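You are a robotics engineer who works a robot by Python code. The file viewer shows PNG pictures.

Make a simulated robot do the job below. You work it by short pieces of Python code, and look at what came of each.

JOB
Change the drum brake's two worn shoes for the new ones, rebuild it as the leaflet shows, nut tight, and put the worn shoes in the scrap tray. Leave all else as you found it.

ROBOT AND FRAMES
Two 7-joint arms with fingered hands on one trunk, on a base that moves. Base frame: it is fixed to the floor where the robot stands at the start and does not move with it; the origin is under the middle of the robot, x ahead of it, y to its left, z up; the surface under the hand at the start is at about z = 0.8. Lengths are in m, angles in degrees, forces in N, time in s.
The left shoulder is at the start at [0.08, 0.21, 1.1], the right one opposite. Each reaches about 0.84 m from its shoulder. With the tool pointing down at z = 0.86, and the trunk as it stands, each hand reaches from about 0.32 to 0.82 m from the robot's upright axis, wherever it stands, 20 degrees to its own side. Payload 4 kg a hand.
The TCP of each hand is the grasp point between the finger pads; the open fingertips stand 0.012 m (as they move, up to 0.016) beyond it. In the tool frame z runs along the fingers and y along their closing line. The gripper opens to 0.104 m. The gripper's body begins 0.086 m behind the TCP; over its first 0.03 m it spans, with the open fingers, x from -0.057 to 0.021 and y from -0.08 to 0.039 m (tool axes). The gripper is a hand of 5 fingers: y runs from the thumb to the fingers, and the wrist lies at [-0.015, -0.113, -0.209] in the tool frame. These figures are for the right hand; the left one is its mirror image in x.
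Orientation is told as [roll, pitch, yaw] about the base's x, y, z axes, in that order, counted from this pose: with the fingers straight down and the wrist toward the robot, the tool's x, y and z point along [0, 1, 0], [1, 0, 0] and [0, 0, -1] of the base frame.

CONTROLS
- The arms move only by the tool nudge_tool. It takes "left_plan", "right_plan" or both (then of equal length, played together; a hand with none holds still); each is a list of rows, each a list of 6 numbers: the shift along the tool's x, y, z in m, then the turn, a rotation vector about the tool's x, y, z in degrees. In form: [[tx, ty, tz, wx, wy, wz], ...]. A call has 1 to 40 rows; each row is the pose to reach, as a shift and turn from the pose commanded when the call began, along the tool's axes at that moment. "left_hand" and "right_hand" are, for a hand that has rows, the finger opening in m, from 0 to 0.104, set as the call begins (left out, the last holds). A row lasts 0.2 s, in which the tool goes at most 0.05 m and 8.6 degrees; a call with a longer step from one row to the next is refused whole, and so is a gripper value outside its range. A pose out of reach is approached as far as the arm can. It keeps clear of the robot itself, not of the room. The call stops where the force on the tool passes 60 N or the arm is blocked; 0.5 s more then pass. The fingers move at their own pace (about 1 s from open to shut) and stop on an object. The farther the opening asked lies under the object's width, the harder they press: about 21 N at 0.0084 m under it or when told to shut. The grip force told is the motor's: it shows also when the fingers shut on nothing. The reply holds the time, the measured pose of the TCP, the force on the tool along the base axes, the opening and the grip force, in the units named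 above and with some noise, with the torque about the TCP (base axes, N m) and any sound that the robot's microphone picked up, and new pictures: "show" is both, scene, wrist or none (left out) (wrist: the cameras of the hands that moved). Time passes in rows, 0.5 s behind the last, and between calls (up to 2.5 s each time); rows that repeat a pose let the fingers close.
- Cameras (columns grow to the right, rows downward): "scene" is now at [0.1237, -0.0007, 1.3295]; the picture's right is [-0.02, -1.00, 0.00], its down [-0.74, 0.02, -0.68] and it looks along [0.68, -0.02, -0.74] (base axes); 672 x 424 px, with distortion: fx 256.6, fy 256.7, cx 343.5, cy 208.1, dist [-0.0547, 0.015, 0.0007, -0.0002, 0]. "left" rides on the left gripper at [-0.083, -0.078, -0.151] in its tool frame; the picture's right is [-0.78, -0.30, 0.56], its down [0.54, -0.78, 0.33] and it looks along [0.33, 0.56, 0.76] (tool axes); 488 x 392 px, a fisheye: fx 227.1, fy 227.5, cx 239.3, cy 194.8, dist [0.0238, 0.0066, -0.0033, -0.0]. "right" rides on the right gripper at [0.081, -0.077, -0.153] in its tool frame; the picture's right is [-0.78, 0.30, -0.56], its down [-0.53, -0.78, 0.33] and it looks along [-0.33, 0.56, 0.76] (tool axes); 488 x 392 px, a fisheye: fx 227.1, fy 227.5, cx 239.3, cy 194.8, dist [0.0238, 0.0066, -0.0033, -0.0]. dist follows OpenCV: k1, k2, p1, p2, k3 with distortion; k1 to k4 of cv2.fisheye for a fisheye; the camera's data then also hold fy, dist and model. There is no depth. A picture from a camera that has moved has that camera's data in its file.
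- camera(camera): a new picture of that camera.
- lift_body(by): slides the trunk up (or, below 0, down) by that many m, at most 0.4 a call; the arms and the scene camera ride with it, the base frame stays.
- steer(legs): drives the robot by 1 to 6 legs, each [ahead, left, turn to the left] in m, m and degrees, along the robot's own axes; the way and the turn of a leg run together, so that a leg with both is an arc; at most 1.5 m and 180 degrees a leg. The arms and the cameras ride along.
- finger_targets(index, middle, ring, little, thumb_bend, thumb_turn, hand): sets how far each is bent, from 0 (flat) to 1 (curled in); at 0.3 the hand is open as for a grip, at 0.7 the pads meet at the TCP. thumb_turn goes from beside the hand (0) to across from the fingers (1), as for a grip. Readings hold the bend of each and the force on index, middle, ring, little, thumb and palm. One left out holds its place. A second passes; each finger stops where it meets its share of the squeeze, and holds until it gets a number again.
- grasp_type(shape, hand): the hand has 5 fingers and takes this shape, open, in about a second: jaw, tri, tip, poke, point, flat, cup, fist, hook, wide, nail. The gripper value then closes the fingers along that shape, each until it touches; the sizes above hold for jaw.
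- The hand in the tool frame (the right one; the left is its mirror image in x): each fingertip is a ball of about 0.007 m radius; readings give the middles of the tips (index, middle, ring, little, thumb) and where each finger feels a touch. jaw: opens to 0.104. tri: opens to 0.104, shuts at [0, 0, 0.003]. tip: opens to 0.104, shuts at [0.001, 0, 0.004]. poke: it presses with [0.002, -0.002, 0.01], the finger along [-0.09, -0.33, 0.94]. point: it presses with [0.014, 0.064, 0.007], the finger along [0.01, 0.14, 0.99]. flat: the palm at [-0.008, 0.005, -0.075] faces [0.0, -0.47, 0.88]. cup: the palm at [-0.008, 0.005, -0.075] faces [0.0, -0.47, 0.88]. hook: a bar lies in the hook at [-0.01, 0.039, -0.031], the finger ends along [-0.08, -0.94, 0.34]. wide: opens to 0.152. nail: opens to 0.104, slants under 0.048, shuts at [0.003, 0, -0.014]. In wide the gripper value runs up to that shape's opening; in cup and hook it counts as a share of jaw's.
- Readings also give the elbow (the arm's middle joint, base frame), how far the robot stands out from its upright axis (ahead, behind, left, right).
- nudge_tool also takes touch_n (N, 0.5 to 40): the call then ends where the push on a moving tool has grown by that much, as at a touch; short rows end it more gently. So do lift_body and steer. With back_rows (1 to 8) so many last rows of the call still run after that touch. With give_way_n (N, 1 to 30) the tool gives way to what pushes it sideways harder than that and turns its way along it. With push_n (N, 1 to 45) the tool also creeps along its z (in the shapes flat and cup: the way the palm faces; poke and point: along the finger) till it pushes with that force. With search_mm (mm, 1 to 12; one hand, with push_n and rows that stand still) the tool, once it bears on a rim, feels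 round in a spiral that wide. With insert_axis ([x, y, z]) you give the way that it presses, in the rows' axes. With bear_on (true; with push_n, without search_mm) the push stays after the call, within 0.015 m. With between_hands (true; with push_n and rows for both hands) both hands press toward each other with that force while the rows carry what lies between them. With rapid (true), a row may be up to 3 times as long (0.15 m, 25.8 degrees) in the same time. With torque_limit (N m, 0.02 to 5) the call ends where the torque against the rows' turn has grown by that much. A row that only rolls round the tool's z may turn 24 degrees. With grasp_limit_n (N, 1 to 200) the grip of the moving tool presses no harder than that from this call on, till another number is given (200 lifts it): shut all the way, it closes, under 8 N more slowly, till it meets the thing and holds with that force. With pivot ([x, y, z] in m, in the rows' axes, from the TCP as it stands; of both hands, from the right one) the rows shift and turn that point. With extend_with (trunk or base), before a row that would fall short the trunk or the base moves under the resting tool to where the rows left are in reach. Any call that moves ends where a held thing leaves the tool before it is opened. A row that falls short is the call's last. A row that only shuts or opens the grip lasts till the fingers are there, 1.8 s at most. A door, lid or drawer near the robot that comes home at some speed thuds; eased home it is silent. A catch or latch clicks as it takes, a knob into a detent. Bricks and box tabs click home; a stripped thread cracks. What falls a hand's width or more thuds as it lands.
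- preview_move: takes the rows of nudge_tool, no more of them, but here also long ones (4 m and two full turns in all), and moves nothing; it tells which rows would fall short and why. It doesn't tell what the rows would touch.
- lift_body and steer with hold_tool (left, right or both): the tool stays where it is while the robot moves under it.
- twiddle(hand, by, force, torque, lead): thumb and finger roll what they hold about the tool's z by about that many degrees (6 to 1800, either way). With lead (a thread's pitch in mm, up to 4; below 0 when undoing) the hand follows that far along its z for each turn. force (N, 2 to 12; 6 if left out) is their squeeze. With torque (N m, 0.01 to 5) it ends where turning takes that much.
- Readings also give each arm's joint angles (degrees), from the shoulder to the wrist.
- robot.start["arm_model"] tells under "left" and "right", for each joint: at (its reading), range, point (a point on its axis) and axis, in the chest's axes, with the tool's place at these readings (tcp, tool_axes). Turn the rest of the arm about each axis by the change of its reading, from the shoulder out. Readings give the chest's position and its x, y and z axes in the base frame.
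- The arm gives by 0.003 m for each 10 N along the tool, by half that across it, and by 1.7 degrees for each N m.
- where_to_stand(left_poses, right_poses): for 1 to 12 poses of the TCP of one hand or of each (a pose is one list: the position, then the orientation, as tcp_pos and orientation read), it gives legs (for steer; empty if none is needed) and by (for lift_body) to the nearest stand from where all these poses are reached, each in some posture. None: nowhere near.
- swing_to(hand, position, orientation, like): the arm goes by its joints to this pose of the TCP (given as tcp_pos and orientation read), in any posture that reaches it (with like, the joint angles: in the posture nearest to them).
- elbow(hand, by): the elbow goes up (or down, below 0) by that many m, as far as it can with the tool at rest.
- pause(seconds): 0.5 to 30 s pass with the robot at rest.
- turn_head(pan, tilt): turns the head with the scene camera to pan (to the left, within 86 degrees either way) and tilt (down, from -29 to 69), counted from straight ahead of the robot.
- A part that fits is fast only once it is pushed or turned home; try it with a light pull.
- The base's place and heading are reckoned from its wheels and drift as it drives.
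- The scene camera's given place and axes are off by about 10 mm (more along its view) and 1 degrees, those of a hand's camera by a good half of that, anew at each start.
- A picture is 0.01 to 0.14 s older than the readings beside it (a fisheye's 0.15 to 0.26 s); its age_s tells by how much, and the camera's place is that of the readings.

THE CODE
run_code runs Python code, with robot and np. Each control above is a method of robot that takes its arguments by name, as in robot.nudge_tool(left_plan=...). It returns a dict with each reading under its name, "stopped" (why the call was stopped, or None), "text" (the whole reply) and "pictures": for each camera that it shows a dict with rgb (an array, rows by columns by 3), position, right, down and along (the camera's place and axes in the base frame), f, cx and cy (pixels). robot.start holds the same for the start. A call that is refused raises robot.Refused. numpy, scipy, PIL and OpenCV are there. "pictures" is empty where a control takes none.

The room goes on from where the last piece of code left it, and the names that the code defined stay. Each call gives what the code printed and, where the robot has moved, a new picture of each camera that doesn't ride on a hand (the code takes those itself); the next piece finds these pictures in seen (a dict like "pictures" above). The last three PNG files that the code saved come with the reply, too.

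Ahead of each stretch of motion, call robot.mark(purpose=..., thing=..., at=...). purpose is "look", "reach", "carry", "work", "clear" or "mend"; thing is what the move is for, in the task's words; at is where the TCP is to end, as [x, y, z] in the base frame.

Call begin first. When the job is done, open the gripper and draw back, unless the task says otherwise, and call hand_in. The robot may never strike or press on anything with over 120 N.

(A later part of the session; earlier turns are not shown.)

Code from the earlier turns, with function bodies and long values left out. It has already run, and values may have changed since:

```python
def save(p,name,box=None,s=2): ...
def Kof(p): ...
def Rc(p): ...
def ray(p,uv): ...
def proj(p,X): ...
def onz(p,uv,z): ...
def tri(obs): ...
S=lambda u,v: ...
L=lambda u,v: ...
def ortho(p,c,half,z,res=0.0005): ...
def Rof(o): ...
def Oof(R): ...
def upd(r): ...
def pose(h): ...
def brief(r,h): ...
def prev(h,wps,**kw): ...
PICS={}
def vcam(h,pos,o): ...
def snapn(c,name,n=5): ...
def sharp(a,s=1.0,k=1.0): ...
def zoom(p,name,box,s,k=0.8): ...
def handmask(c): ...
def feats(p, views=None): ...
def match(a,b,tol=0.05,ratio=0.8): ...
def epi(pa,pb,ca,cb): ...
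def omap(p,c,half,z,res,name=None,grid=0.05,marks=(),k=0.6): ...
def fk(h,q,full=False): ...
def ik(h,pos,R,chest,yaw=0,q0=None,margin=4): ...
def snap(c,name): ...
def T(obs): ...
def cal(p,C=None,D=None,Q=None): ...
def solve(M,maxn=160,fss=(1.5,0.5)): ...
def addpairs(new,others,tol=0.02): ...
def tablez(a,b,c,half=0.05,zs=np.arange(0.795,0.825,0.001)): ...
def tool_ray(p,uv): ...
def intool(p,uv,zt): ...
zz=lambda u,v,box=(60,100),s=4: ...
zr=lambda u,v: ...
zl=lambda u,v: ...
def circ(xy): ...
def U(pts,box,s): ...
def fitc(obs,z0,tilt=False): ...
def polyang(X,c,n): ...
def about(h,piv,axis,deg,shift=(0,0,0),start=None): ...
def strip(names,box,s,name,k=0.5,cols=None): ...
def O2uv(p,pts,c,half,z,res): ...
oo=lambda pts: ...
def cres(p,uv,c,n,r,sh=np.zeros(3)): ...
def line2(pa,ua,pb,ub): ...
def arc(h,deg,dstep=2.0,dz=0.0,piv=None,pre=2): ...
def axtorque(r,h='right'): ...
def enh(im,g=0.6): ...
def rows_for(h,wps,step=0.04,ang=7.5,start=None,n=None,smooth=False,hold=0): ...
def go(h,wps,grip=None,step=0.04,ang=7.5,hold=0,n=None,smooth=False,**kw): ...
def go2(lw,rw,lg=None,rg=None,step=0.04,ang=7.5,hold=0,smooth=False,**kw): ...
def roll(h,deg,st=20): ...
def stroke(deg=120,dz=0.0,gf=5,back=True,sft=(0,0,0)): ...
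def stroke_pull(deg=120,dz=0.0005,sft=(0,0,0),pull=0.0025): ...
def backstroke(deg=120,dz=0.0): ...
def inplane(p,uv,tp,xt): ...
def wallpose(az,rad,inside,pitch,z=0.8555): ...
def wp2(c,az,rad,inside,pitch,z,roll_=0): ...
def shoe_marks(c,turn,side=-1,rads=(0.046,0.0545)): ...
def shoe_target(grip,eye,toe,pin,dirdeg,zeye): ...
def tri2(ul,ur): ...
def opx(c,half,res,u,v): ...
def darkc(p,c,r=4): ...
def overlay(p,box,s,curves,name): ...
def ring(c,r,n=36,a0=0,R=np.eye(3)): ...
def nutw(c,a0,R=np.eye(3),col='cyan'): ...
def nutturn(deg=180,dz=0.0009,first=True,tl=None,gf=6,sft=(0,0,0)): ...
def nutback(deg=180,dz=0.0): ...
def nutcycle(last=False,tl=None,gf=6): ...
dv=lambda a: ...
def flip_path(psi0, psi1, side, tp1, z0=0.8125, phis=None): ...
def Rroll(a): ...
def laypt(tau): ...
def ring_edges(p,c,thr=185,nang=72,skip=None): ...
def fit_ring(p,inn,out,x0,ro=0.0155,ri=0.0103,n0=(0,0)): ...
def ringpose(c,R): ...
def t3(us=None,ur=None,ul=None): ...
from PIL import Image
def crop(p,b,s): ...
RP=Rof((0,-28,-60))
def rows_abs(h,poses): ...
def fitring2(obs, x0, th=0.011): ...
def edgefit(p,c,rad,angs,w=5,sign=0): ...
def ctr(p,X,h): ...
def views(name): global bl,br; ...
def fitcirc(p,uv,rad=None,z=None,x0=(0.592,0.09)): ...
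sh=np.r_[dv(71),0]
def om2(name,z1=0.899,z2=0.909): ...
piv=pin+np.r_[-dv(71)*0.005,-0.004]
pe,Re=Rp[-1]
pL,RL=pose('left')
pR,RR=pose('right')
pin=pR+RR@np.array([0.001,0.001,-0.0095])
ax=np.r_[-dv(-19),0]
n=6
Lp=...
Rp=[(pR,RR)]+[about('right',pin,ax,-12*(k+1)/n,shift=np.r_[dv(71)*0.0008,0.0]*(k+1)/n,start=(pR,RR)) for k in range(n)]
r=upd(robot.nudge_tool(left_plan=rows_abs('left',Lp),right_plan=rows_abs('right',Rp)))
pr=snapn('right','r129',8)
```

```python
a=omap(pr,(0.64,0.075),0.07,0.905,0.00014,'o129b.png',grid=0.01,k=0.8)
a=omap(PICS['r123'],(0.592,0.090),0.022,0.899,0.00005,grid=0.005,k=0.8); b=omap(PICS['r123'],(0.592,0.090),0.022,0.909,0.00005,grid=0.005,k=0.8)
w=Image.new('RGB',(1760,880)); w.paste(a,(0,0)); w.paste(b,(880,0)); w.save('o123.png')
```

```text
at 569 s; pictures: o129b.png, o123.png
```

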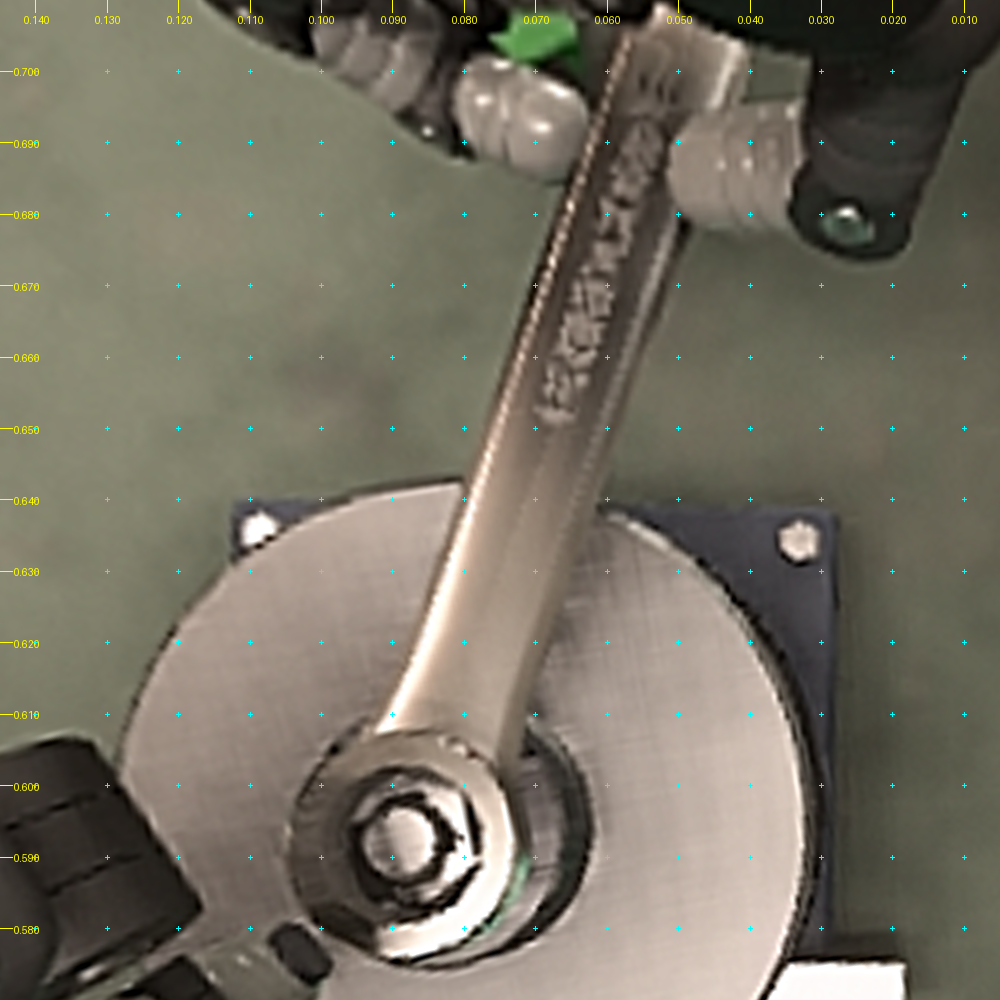

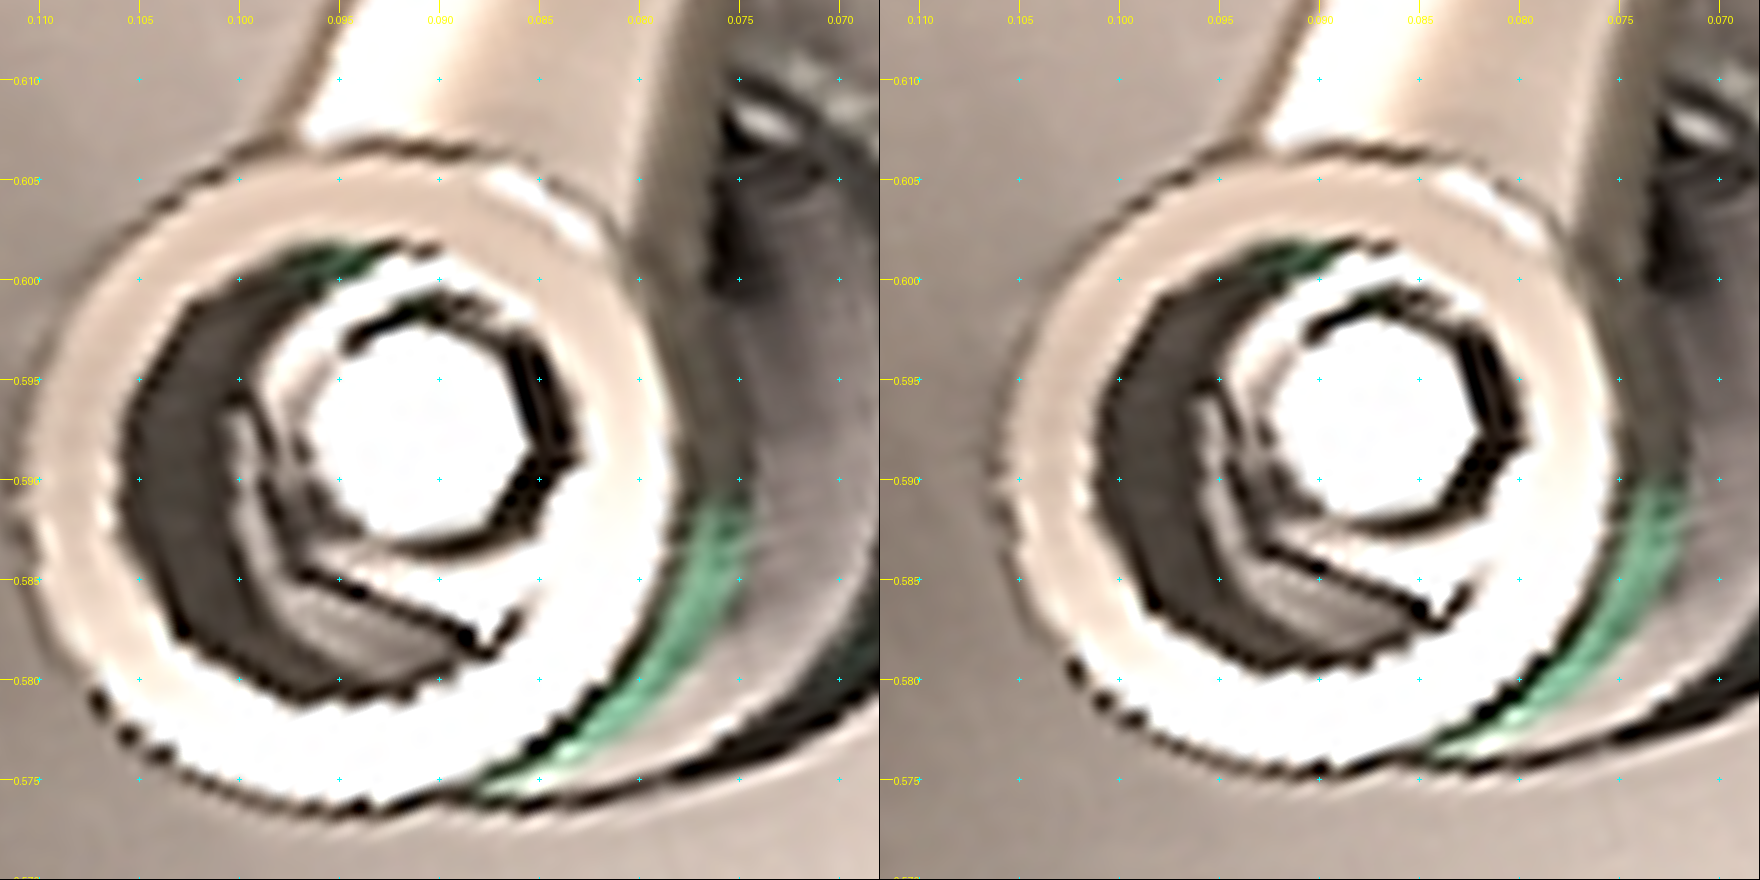

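```python
robot.mark(purpose='work',thing='spanner ring onto the nut',at=[0.696,0.055,0.888])
pR,RR=pose('right'); pin=pR+RR@np.array([0.001,0.001,-0.0095]); n=3
Rp=[about('right',pin,(0,0,1),-0.5*(k+1)/n,shift=np.array([-0.0005,0.0018,0.001])*(k+1)/n,start=(pR,RR)) for k in range(n)]
r=upd(robot.nudge_tool(right_plan=rows_abs('right',Rp))); brief(r,'right'); print(r.get('right_touch'))
ps=snapn('scene','s130',2); pr=snapn('right','r130',8); pl=snapn('left','l130',4)
print(cal(pr)['position'])
views('v130'); om2('o130.png')
```

```text
right t 570.4 stop: None | p [0.6957, 0.0552, 0.8885] o [0.2, 13.5, 68.0] F [-0.2, -0.1, -1.5] M [-0.03, 0.03, -0.02] gap 0.0142 gf 10.6 ff [9.1, 0.0, 0.1, 0.1, 7.6, 0.1]
    right joints allow a turn about the tool's z of: [0.0, -150.0]
[[0.0021, 0.0105, -0.0117], None, None, None, [0.0002, -0.0085, -0.0069]]
[0.6067 0.0415 1.0579]
at 570 s; pictures: scene, v130_z.png, v130_w.png, o130.png
```

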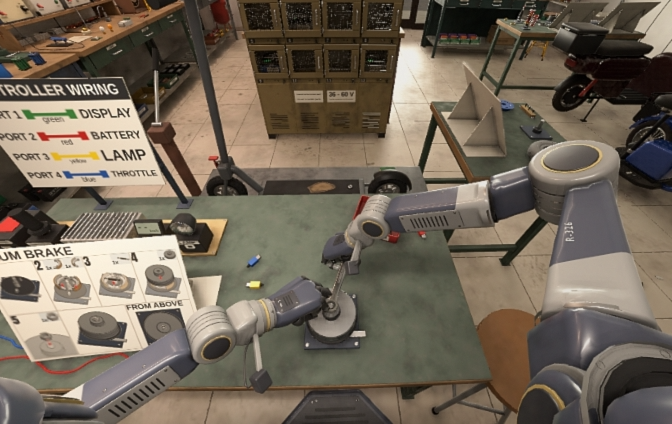

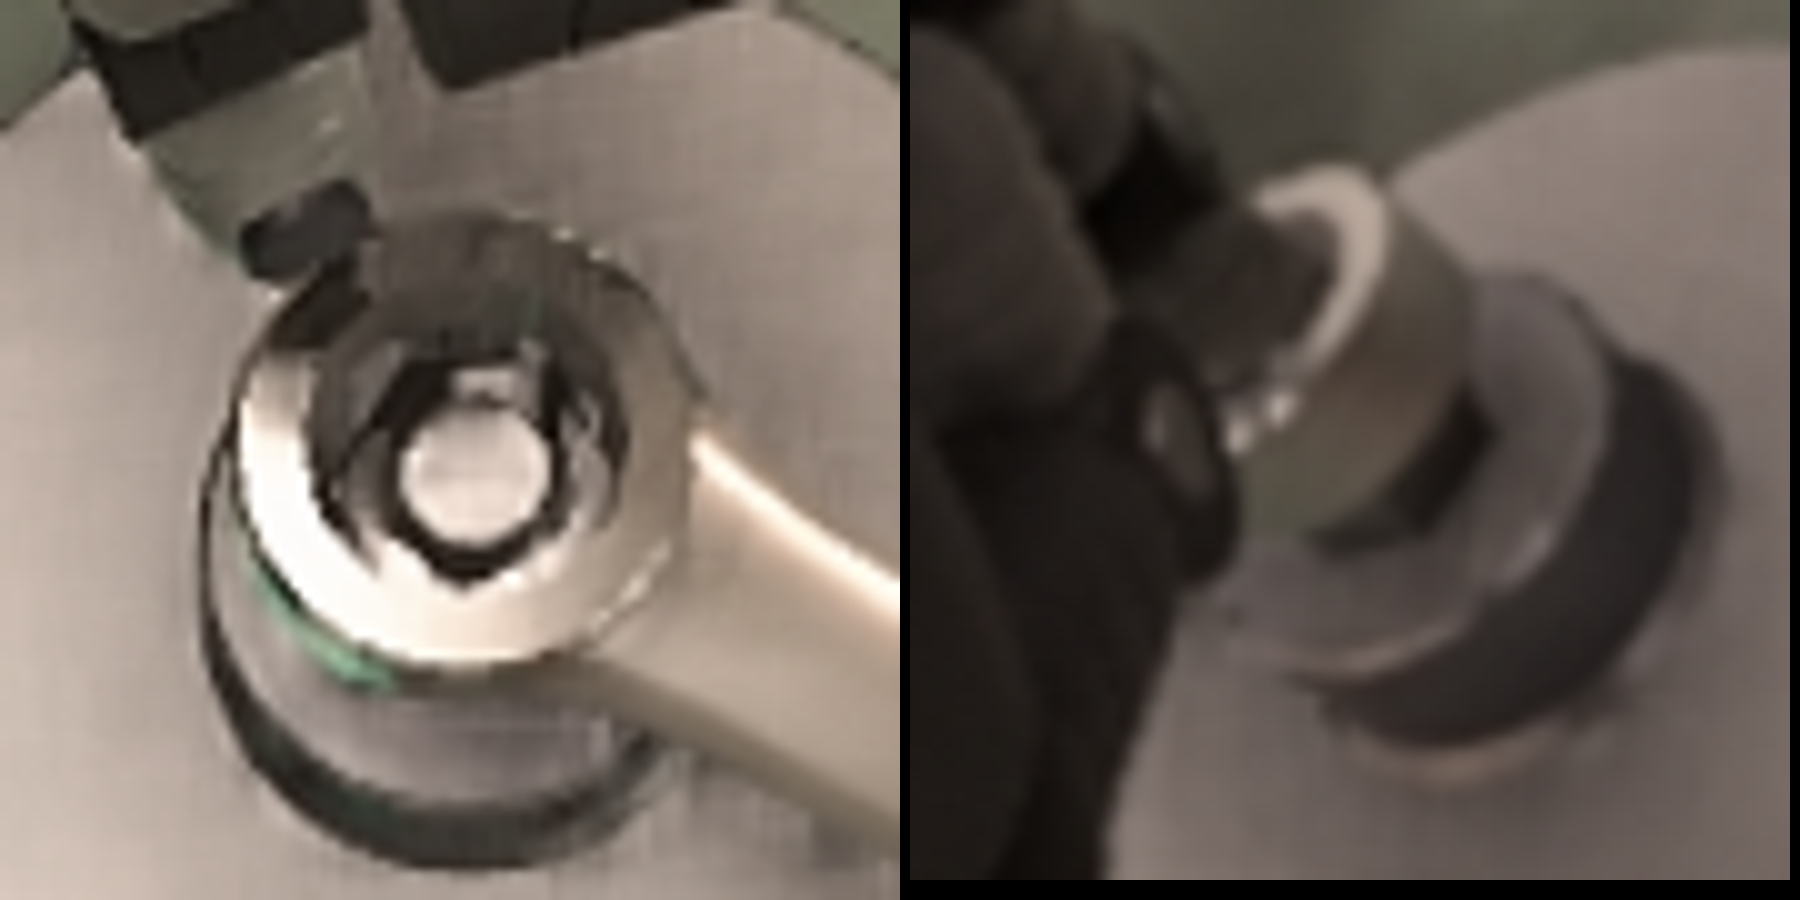

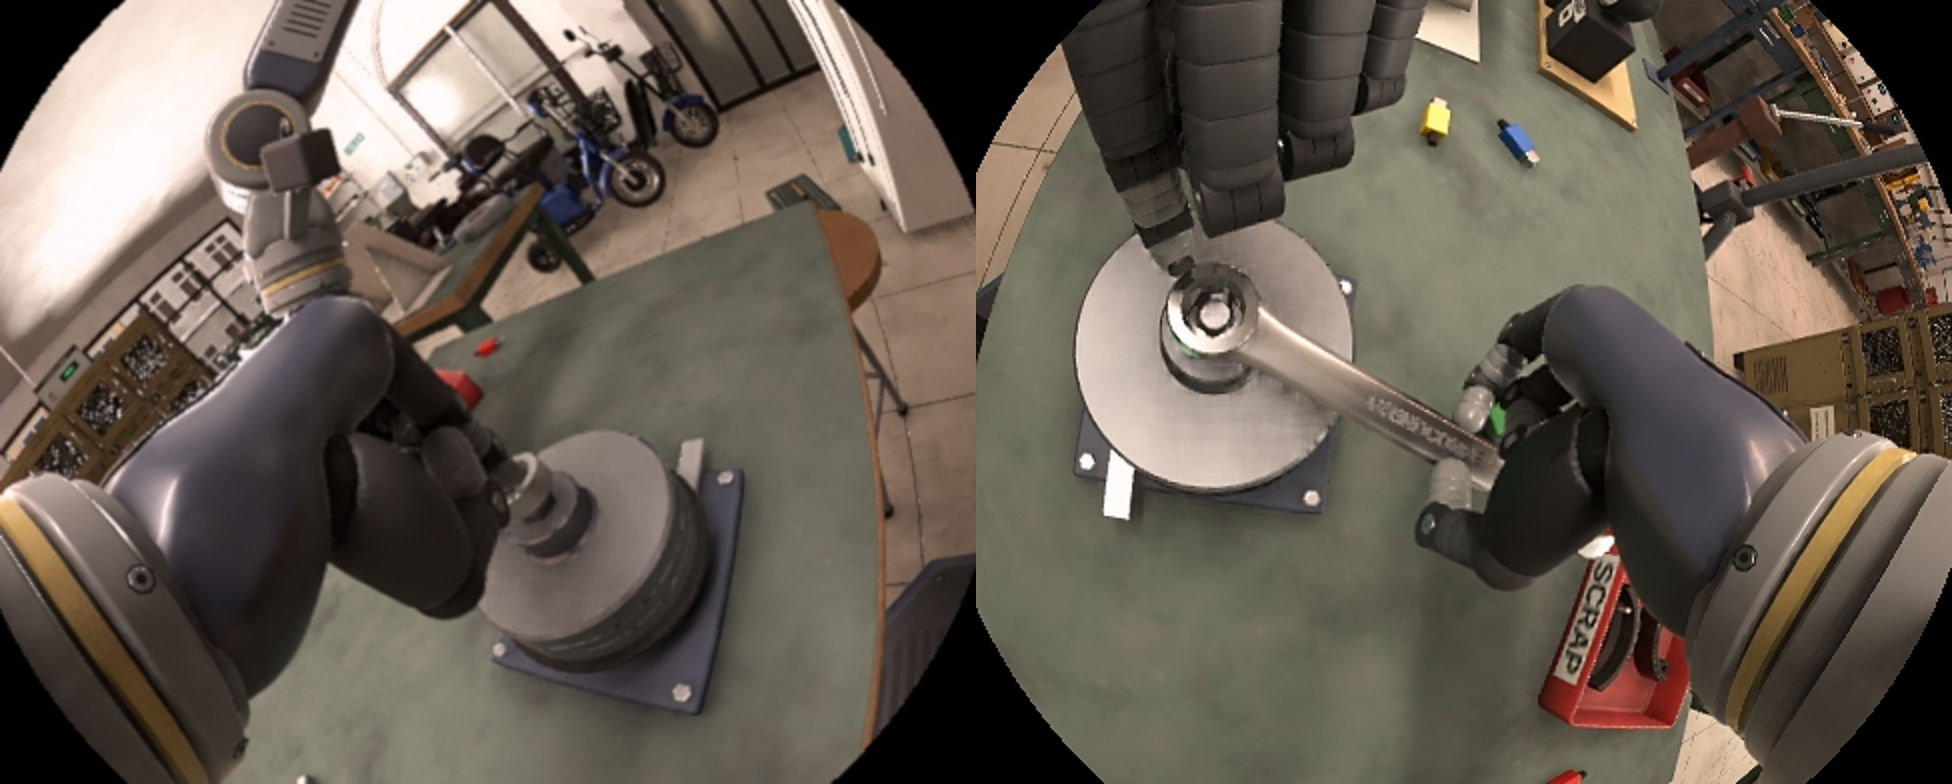

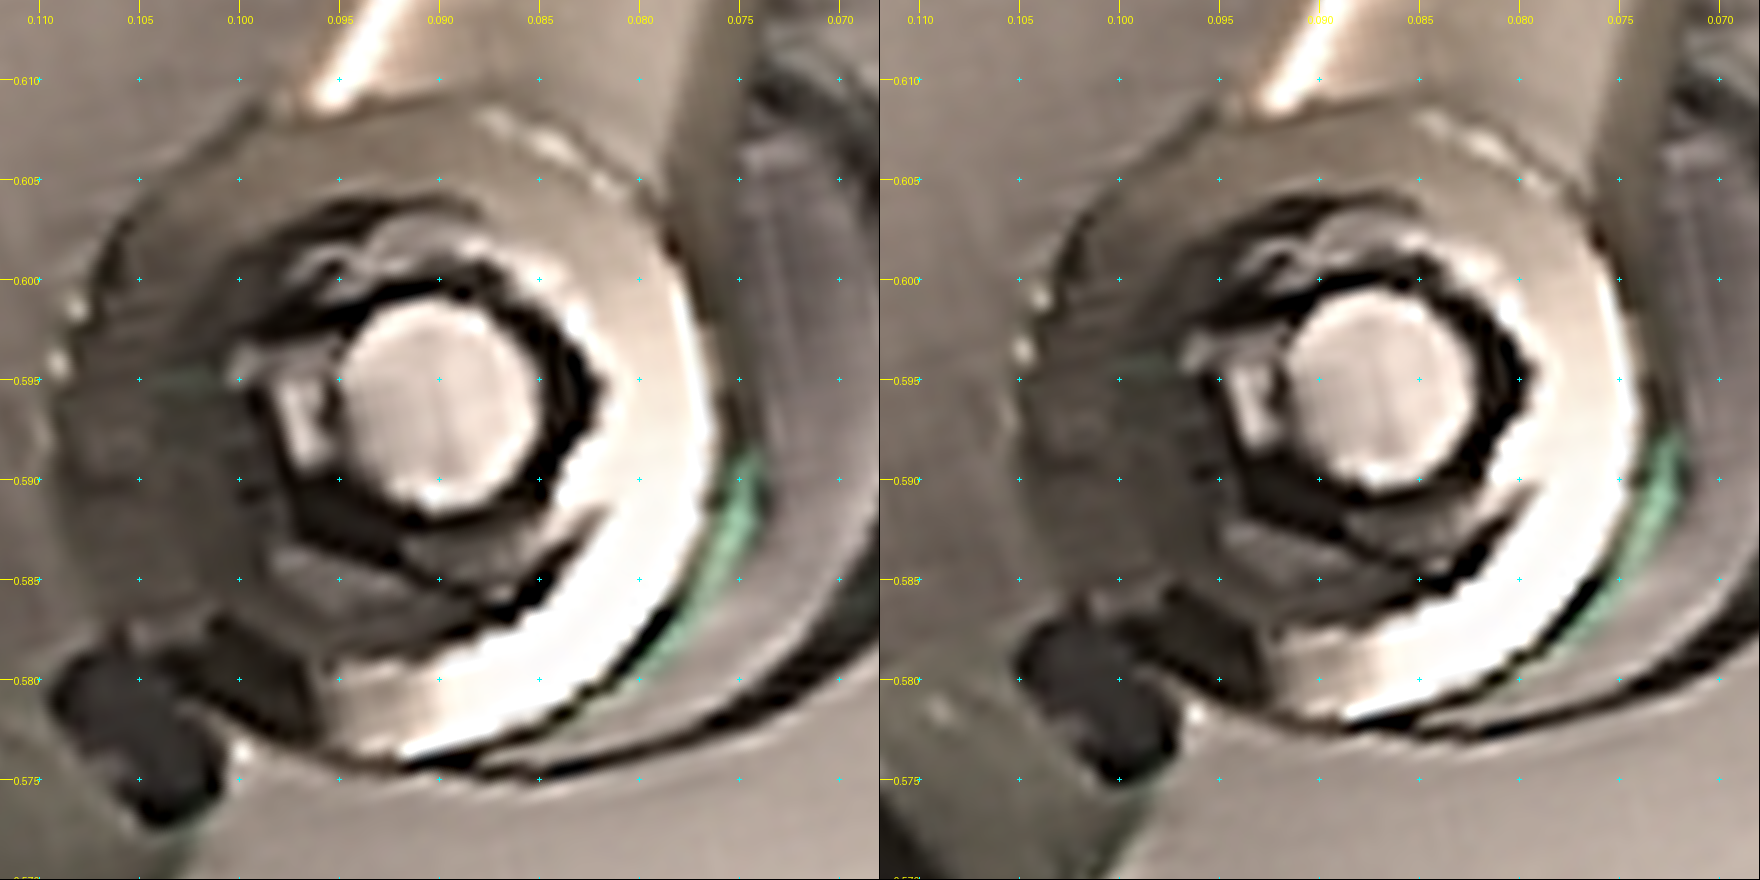

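```python
robot.mark(purpose='work',thing='spanner ring onto the nut',at=[0.583,0.0985,0.911])
pL,RL=pose('left'); pR,RR=pose('right')
b=pL+[0.0025,-0.0048,0]; 
zs=[0.927,0.924,0.922,0.9205,0.919,0.9175,0.916,0.9145,0.913,0.9115,0.910]
zr=[0.0005,0.001,0.0015,0.0015,0.0015,0.001,0,-0.001,-0.002,-0.003,-0.004]
Lp=[(np.r_[(pL[:2]+b[:2]*3)/4,zs[0]],RL)]+[(np.r_[b[:2],z],RL) for z in zs[1:]]
Rp=[(pR+[0,0,z],RR) for z in zr]
r=upd(robot.nudge_tool(left_plan=rows_abs('left',Lp),right_plan=rows_abs('right',Rp),touch_n=7)); brief(r,'left'); brief(r,'right'); print(r.get('left_touch'),r.get('right_touch'))
ps=snapn('scene','s131',2); pr=snapn('right','r131',6); pl=snapn('left','l131',3)
print(cal(pr)['position'])
views('v131'); om2('o131.png')
```

```text
left t 572.5 stop: stopped in row 7 (left hand): the force on the tool changed by as much as was asked; the commanded pose now lies on the row's line, as far along as the tool got | p [0.5843, 0.0979, 0.9204] o [0.4, -27.9, -60.2] F [0.3, 0.7, 1.6] M [0.03, -0.01, 0.01] gap 0.0 gf 0.0 ff [1.7, 0.1, 0.0, 0.1, 0.1, 0.1]
    left joints allow a turn about the tool's z of: [160.0, -10.0] / right joints allow a turn about the tool's z of: [0.0, -150.0] / stopped in row 7 (left hand): the force on the tool changed by as much as was asked; the commanded pose now lies on the row's line, as far along as the tool got
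right t 572.5 stop: stopped in row 7 (left hand): the force on the tool changed by as much as was asked; the commanded pose now lies on the row's line, as far along as the tool got | p [0.6946, 0.0542, 0.8895] o [0.2, 13.5, 68.0] F [-0.2, -0.2, -2.3] M [-0.01, -0.01, -0.01] gap 0.0142 gf 10.2 ff [9.0, 0.0, 0.0, 0.0, 7.8, 0.0]
    left joints allow a turn about the tool's z of: [160.0, -10.0] / right joints allow a turn about the tool's z of: [0.0, -150.0] / stopped in row 7 (left hand): the force on the tool changed by as much as was asked; the commanded pose now lies on the row's line, as far along as the tool got
[[-0.002, -0.0009, 0.0084], None, None, None, None] [[0.0016, 0.0098, -0.0124], None, None, None, [0.0003, -0.0092, -0.0069]]
[0.6047 0.0419 1.0588]
at 572 s; pictures: scene, v131_z.png, v131_w.png, o131.png
```

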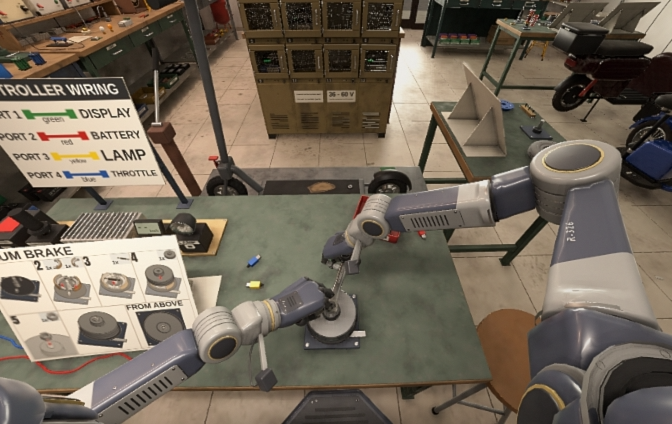

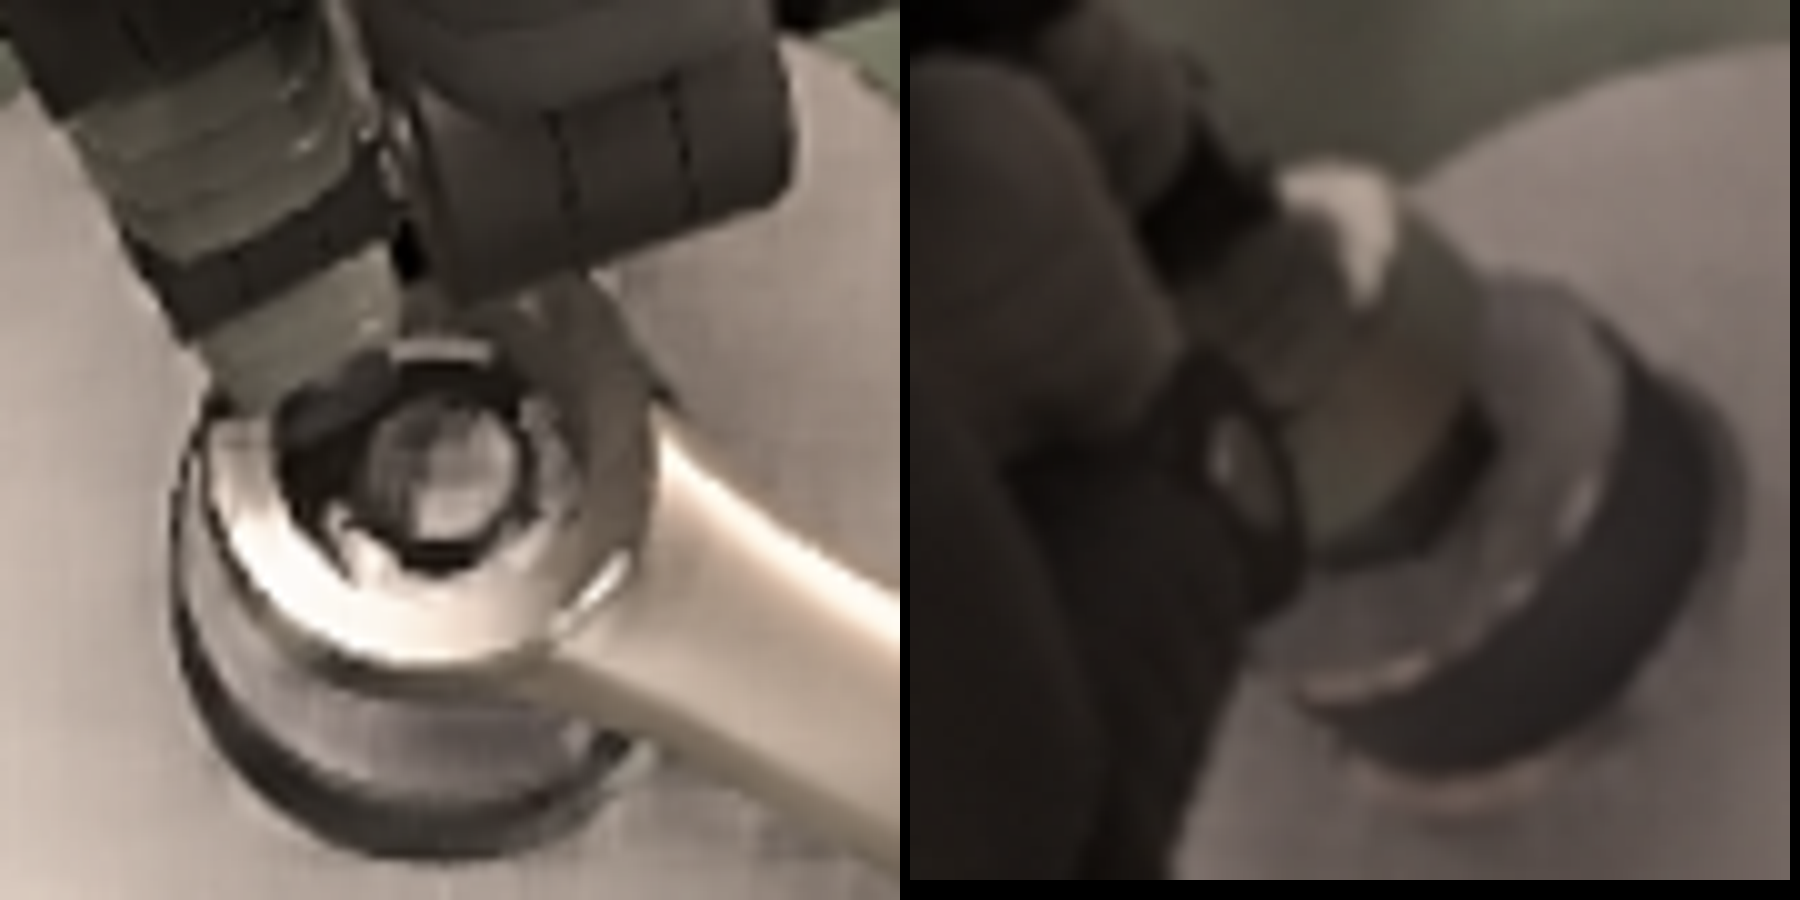

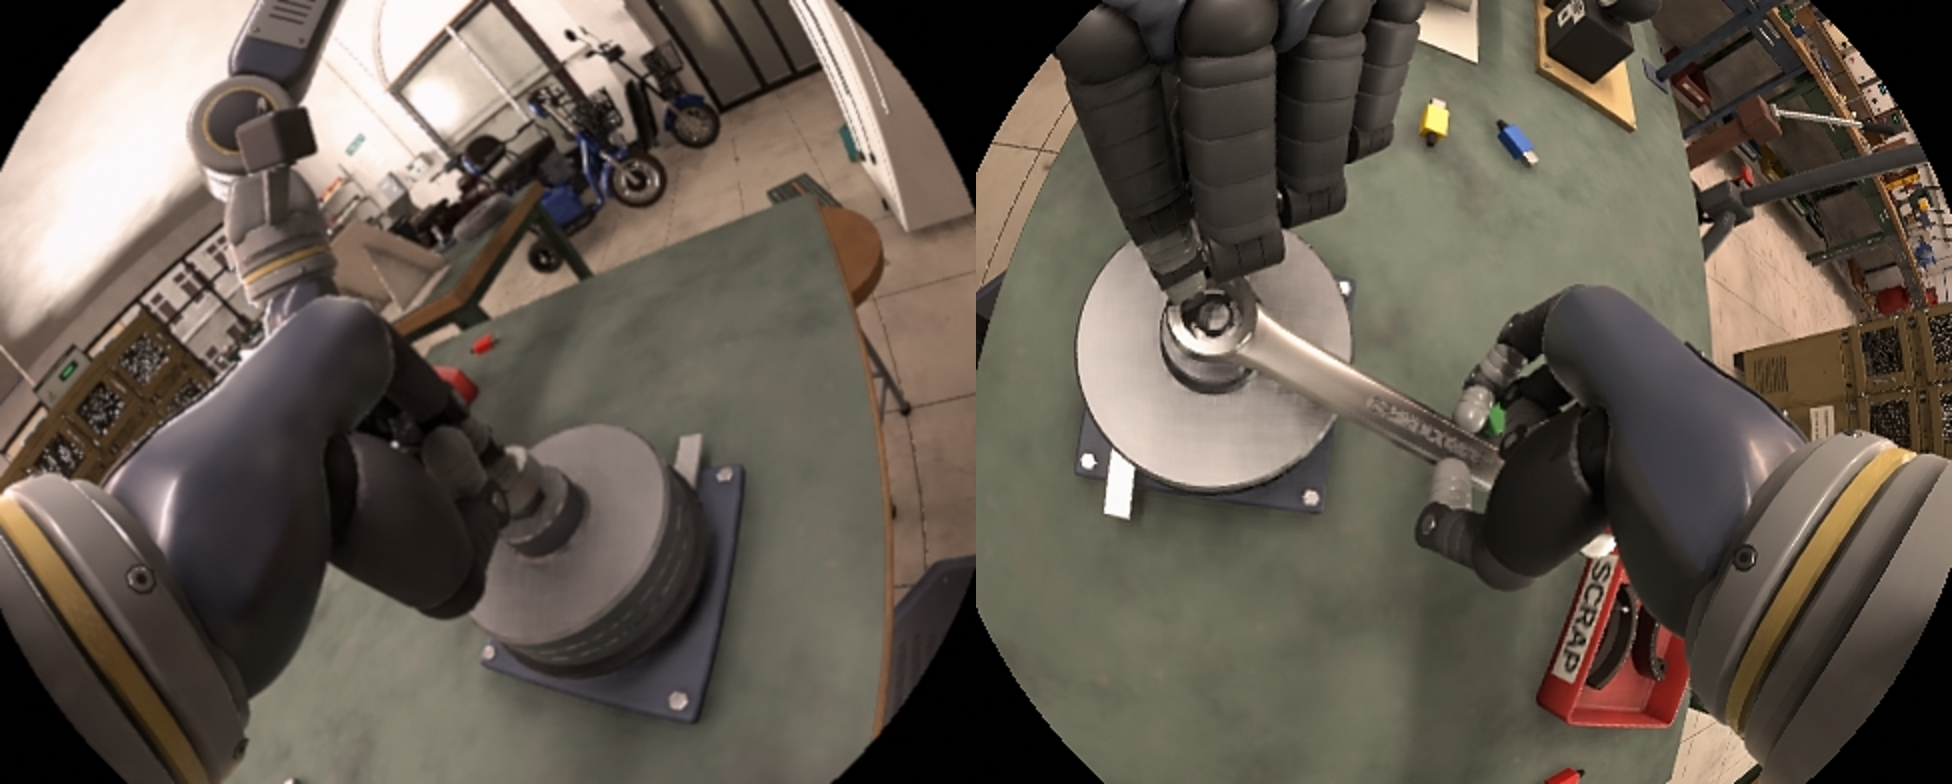

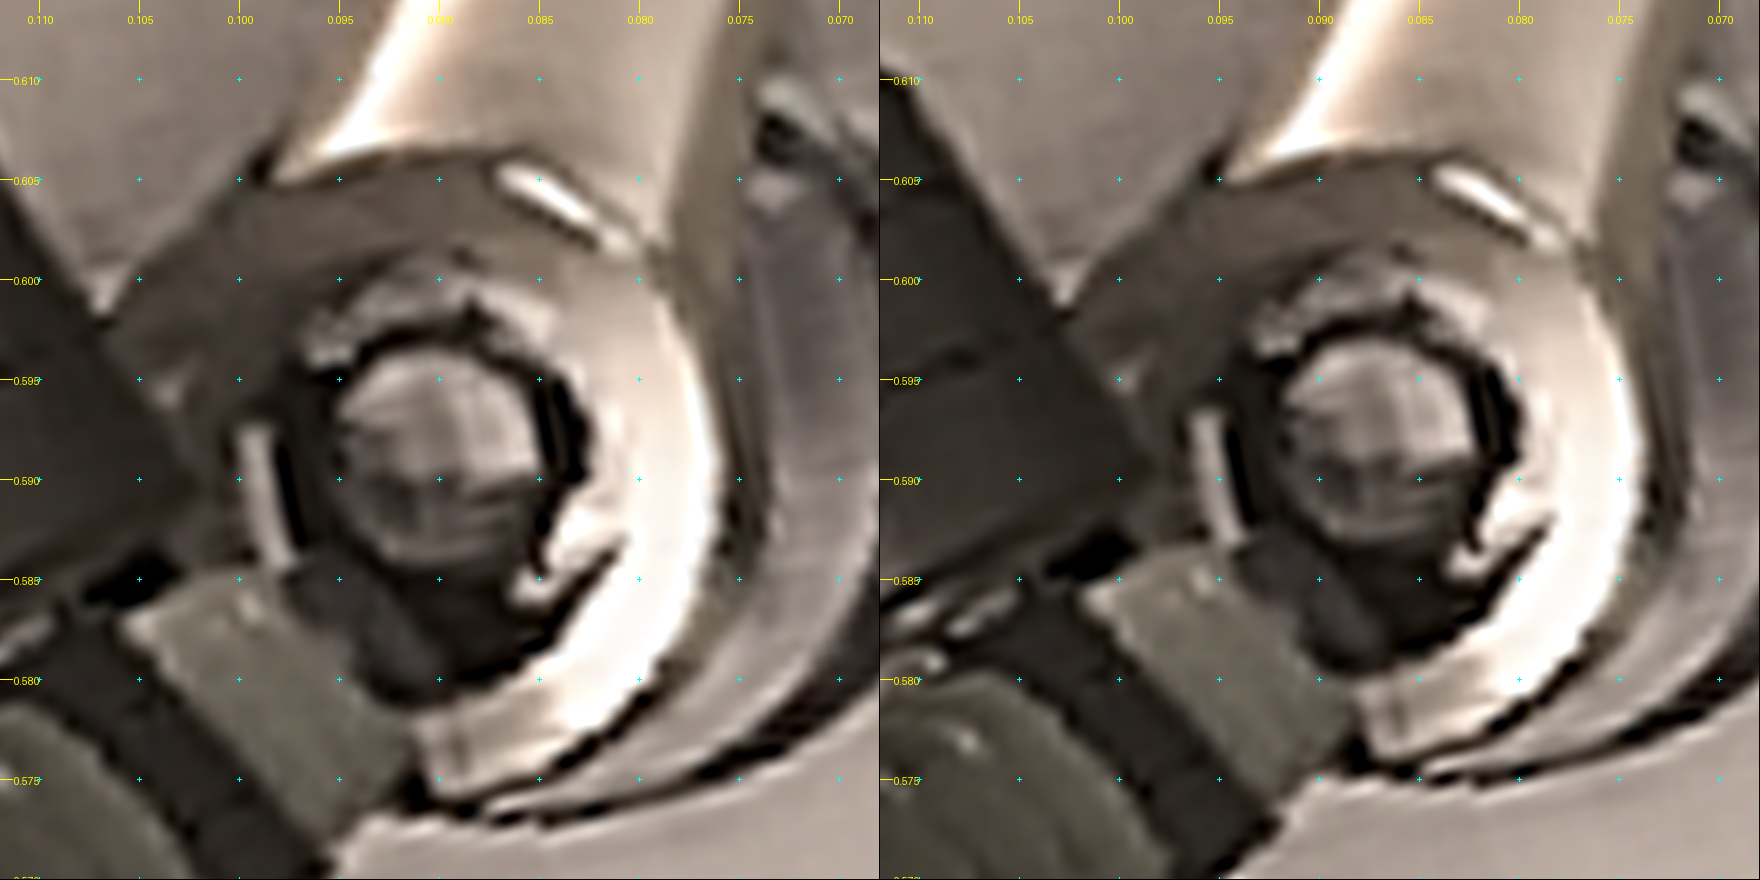

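```python
pL,RL=pose('left'); pR,RR=pose('right'); n=6
sh=np.r_[dv(-20),0]
Rp=[(pR+sh*0.0012*(k+1)/n,RR) for k in range(n)]
Lp=[(pL+sh*0.001*(k+1)/n+[0,0,-0.0012*min(1,(k+1)/3)],RL) for k in range(n)]
r=upd(robot.nudge_tool(left_plan=rows_abs('left',Lp),right_plan=rows_abs('right',Rp))); brief(r,'left'); brief(r,'right'); print(r.get('left_touch'),r.get('right_touch'))
ps=snapn('scene','s132',2); pr=snapn('right','r132',6); pl=snapn('left','l132',3)
print(cal(pr)['position'])
views('v132'); om2('o132.png')
```

```text
left t 573.8 stop: None | p [0.5845, 0.0975, 0.9203] o [0.4, -28.1, -60.1] F [1.0, -0.3, 3.7] M [-0.06, 0.02, 0.03] gap 0.0 gf 0.0 ff [3.3, 0.0, 0.1, 0.0, 0.0, 0.1]
    left joints allow a turn about the tool's z of: [160.0, -10.0] / right joints allow a turn about the tool's z of: [0.0, -150.0]
right t 573.8 stop: None | p [0.6935, 0.0552, 0.888] o [0.2, 13.5, 68.0] F [-1.4, 0.2, -0.3] M [-0.04, 0.01, 0.04] gap 0.0142 gf 10.0 ff [9.3, 0.0, 0.0, 0.1, 8.2, 0.0]
    left joints allow a turn about the tool's z of: [160.0, -10.0] / right joints allow a turn about the tool's z of: [0.0, -150.0]
[[-0.0016, -0.0023, 0.0081], None, None, None, None] [[0.0017, 0.01, -0.0119], None, None, None, [0.0025, -0.0092, -0.0082]]
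[0.6058 0.0417 1.0588]
at 574 s; pictures: scene, v132_z.png, v132_w.png, o132.png
```

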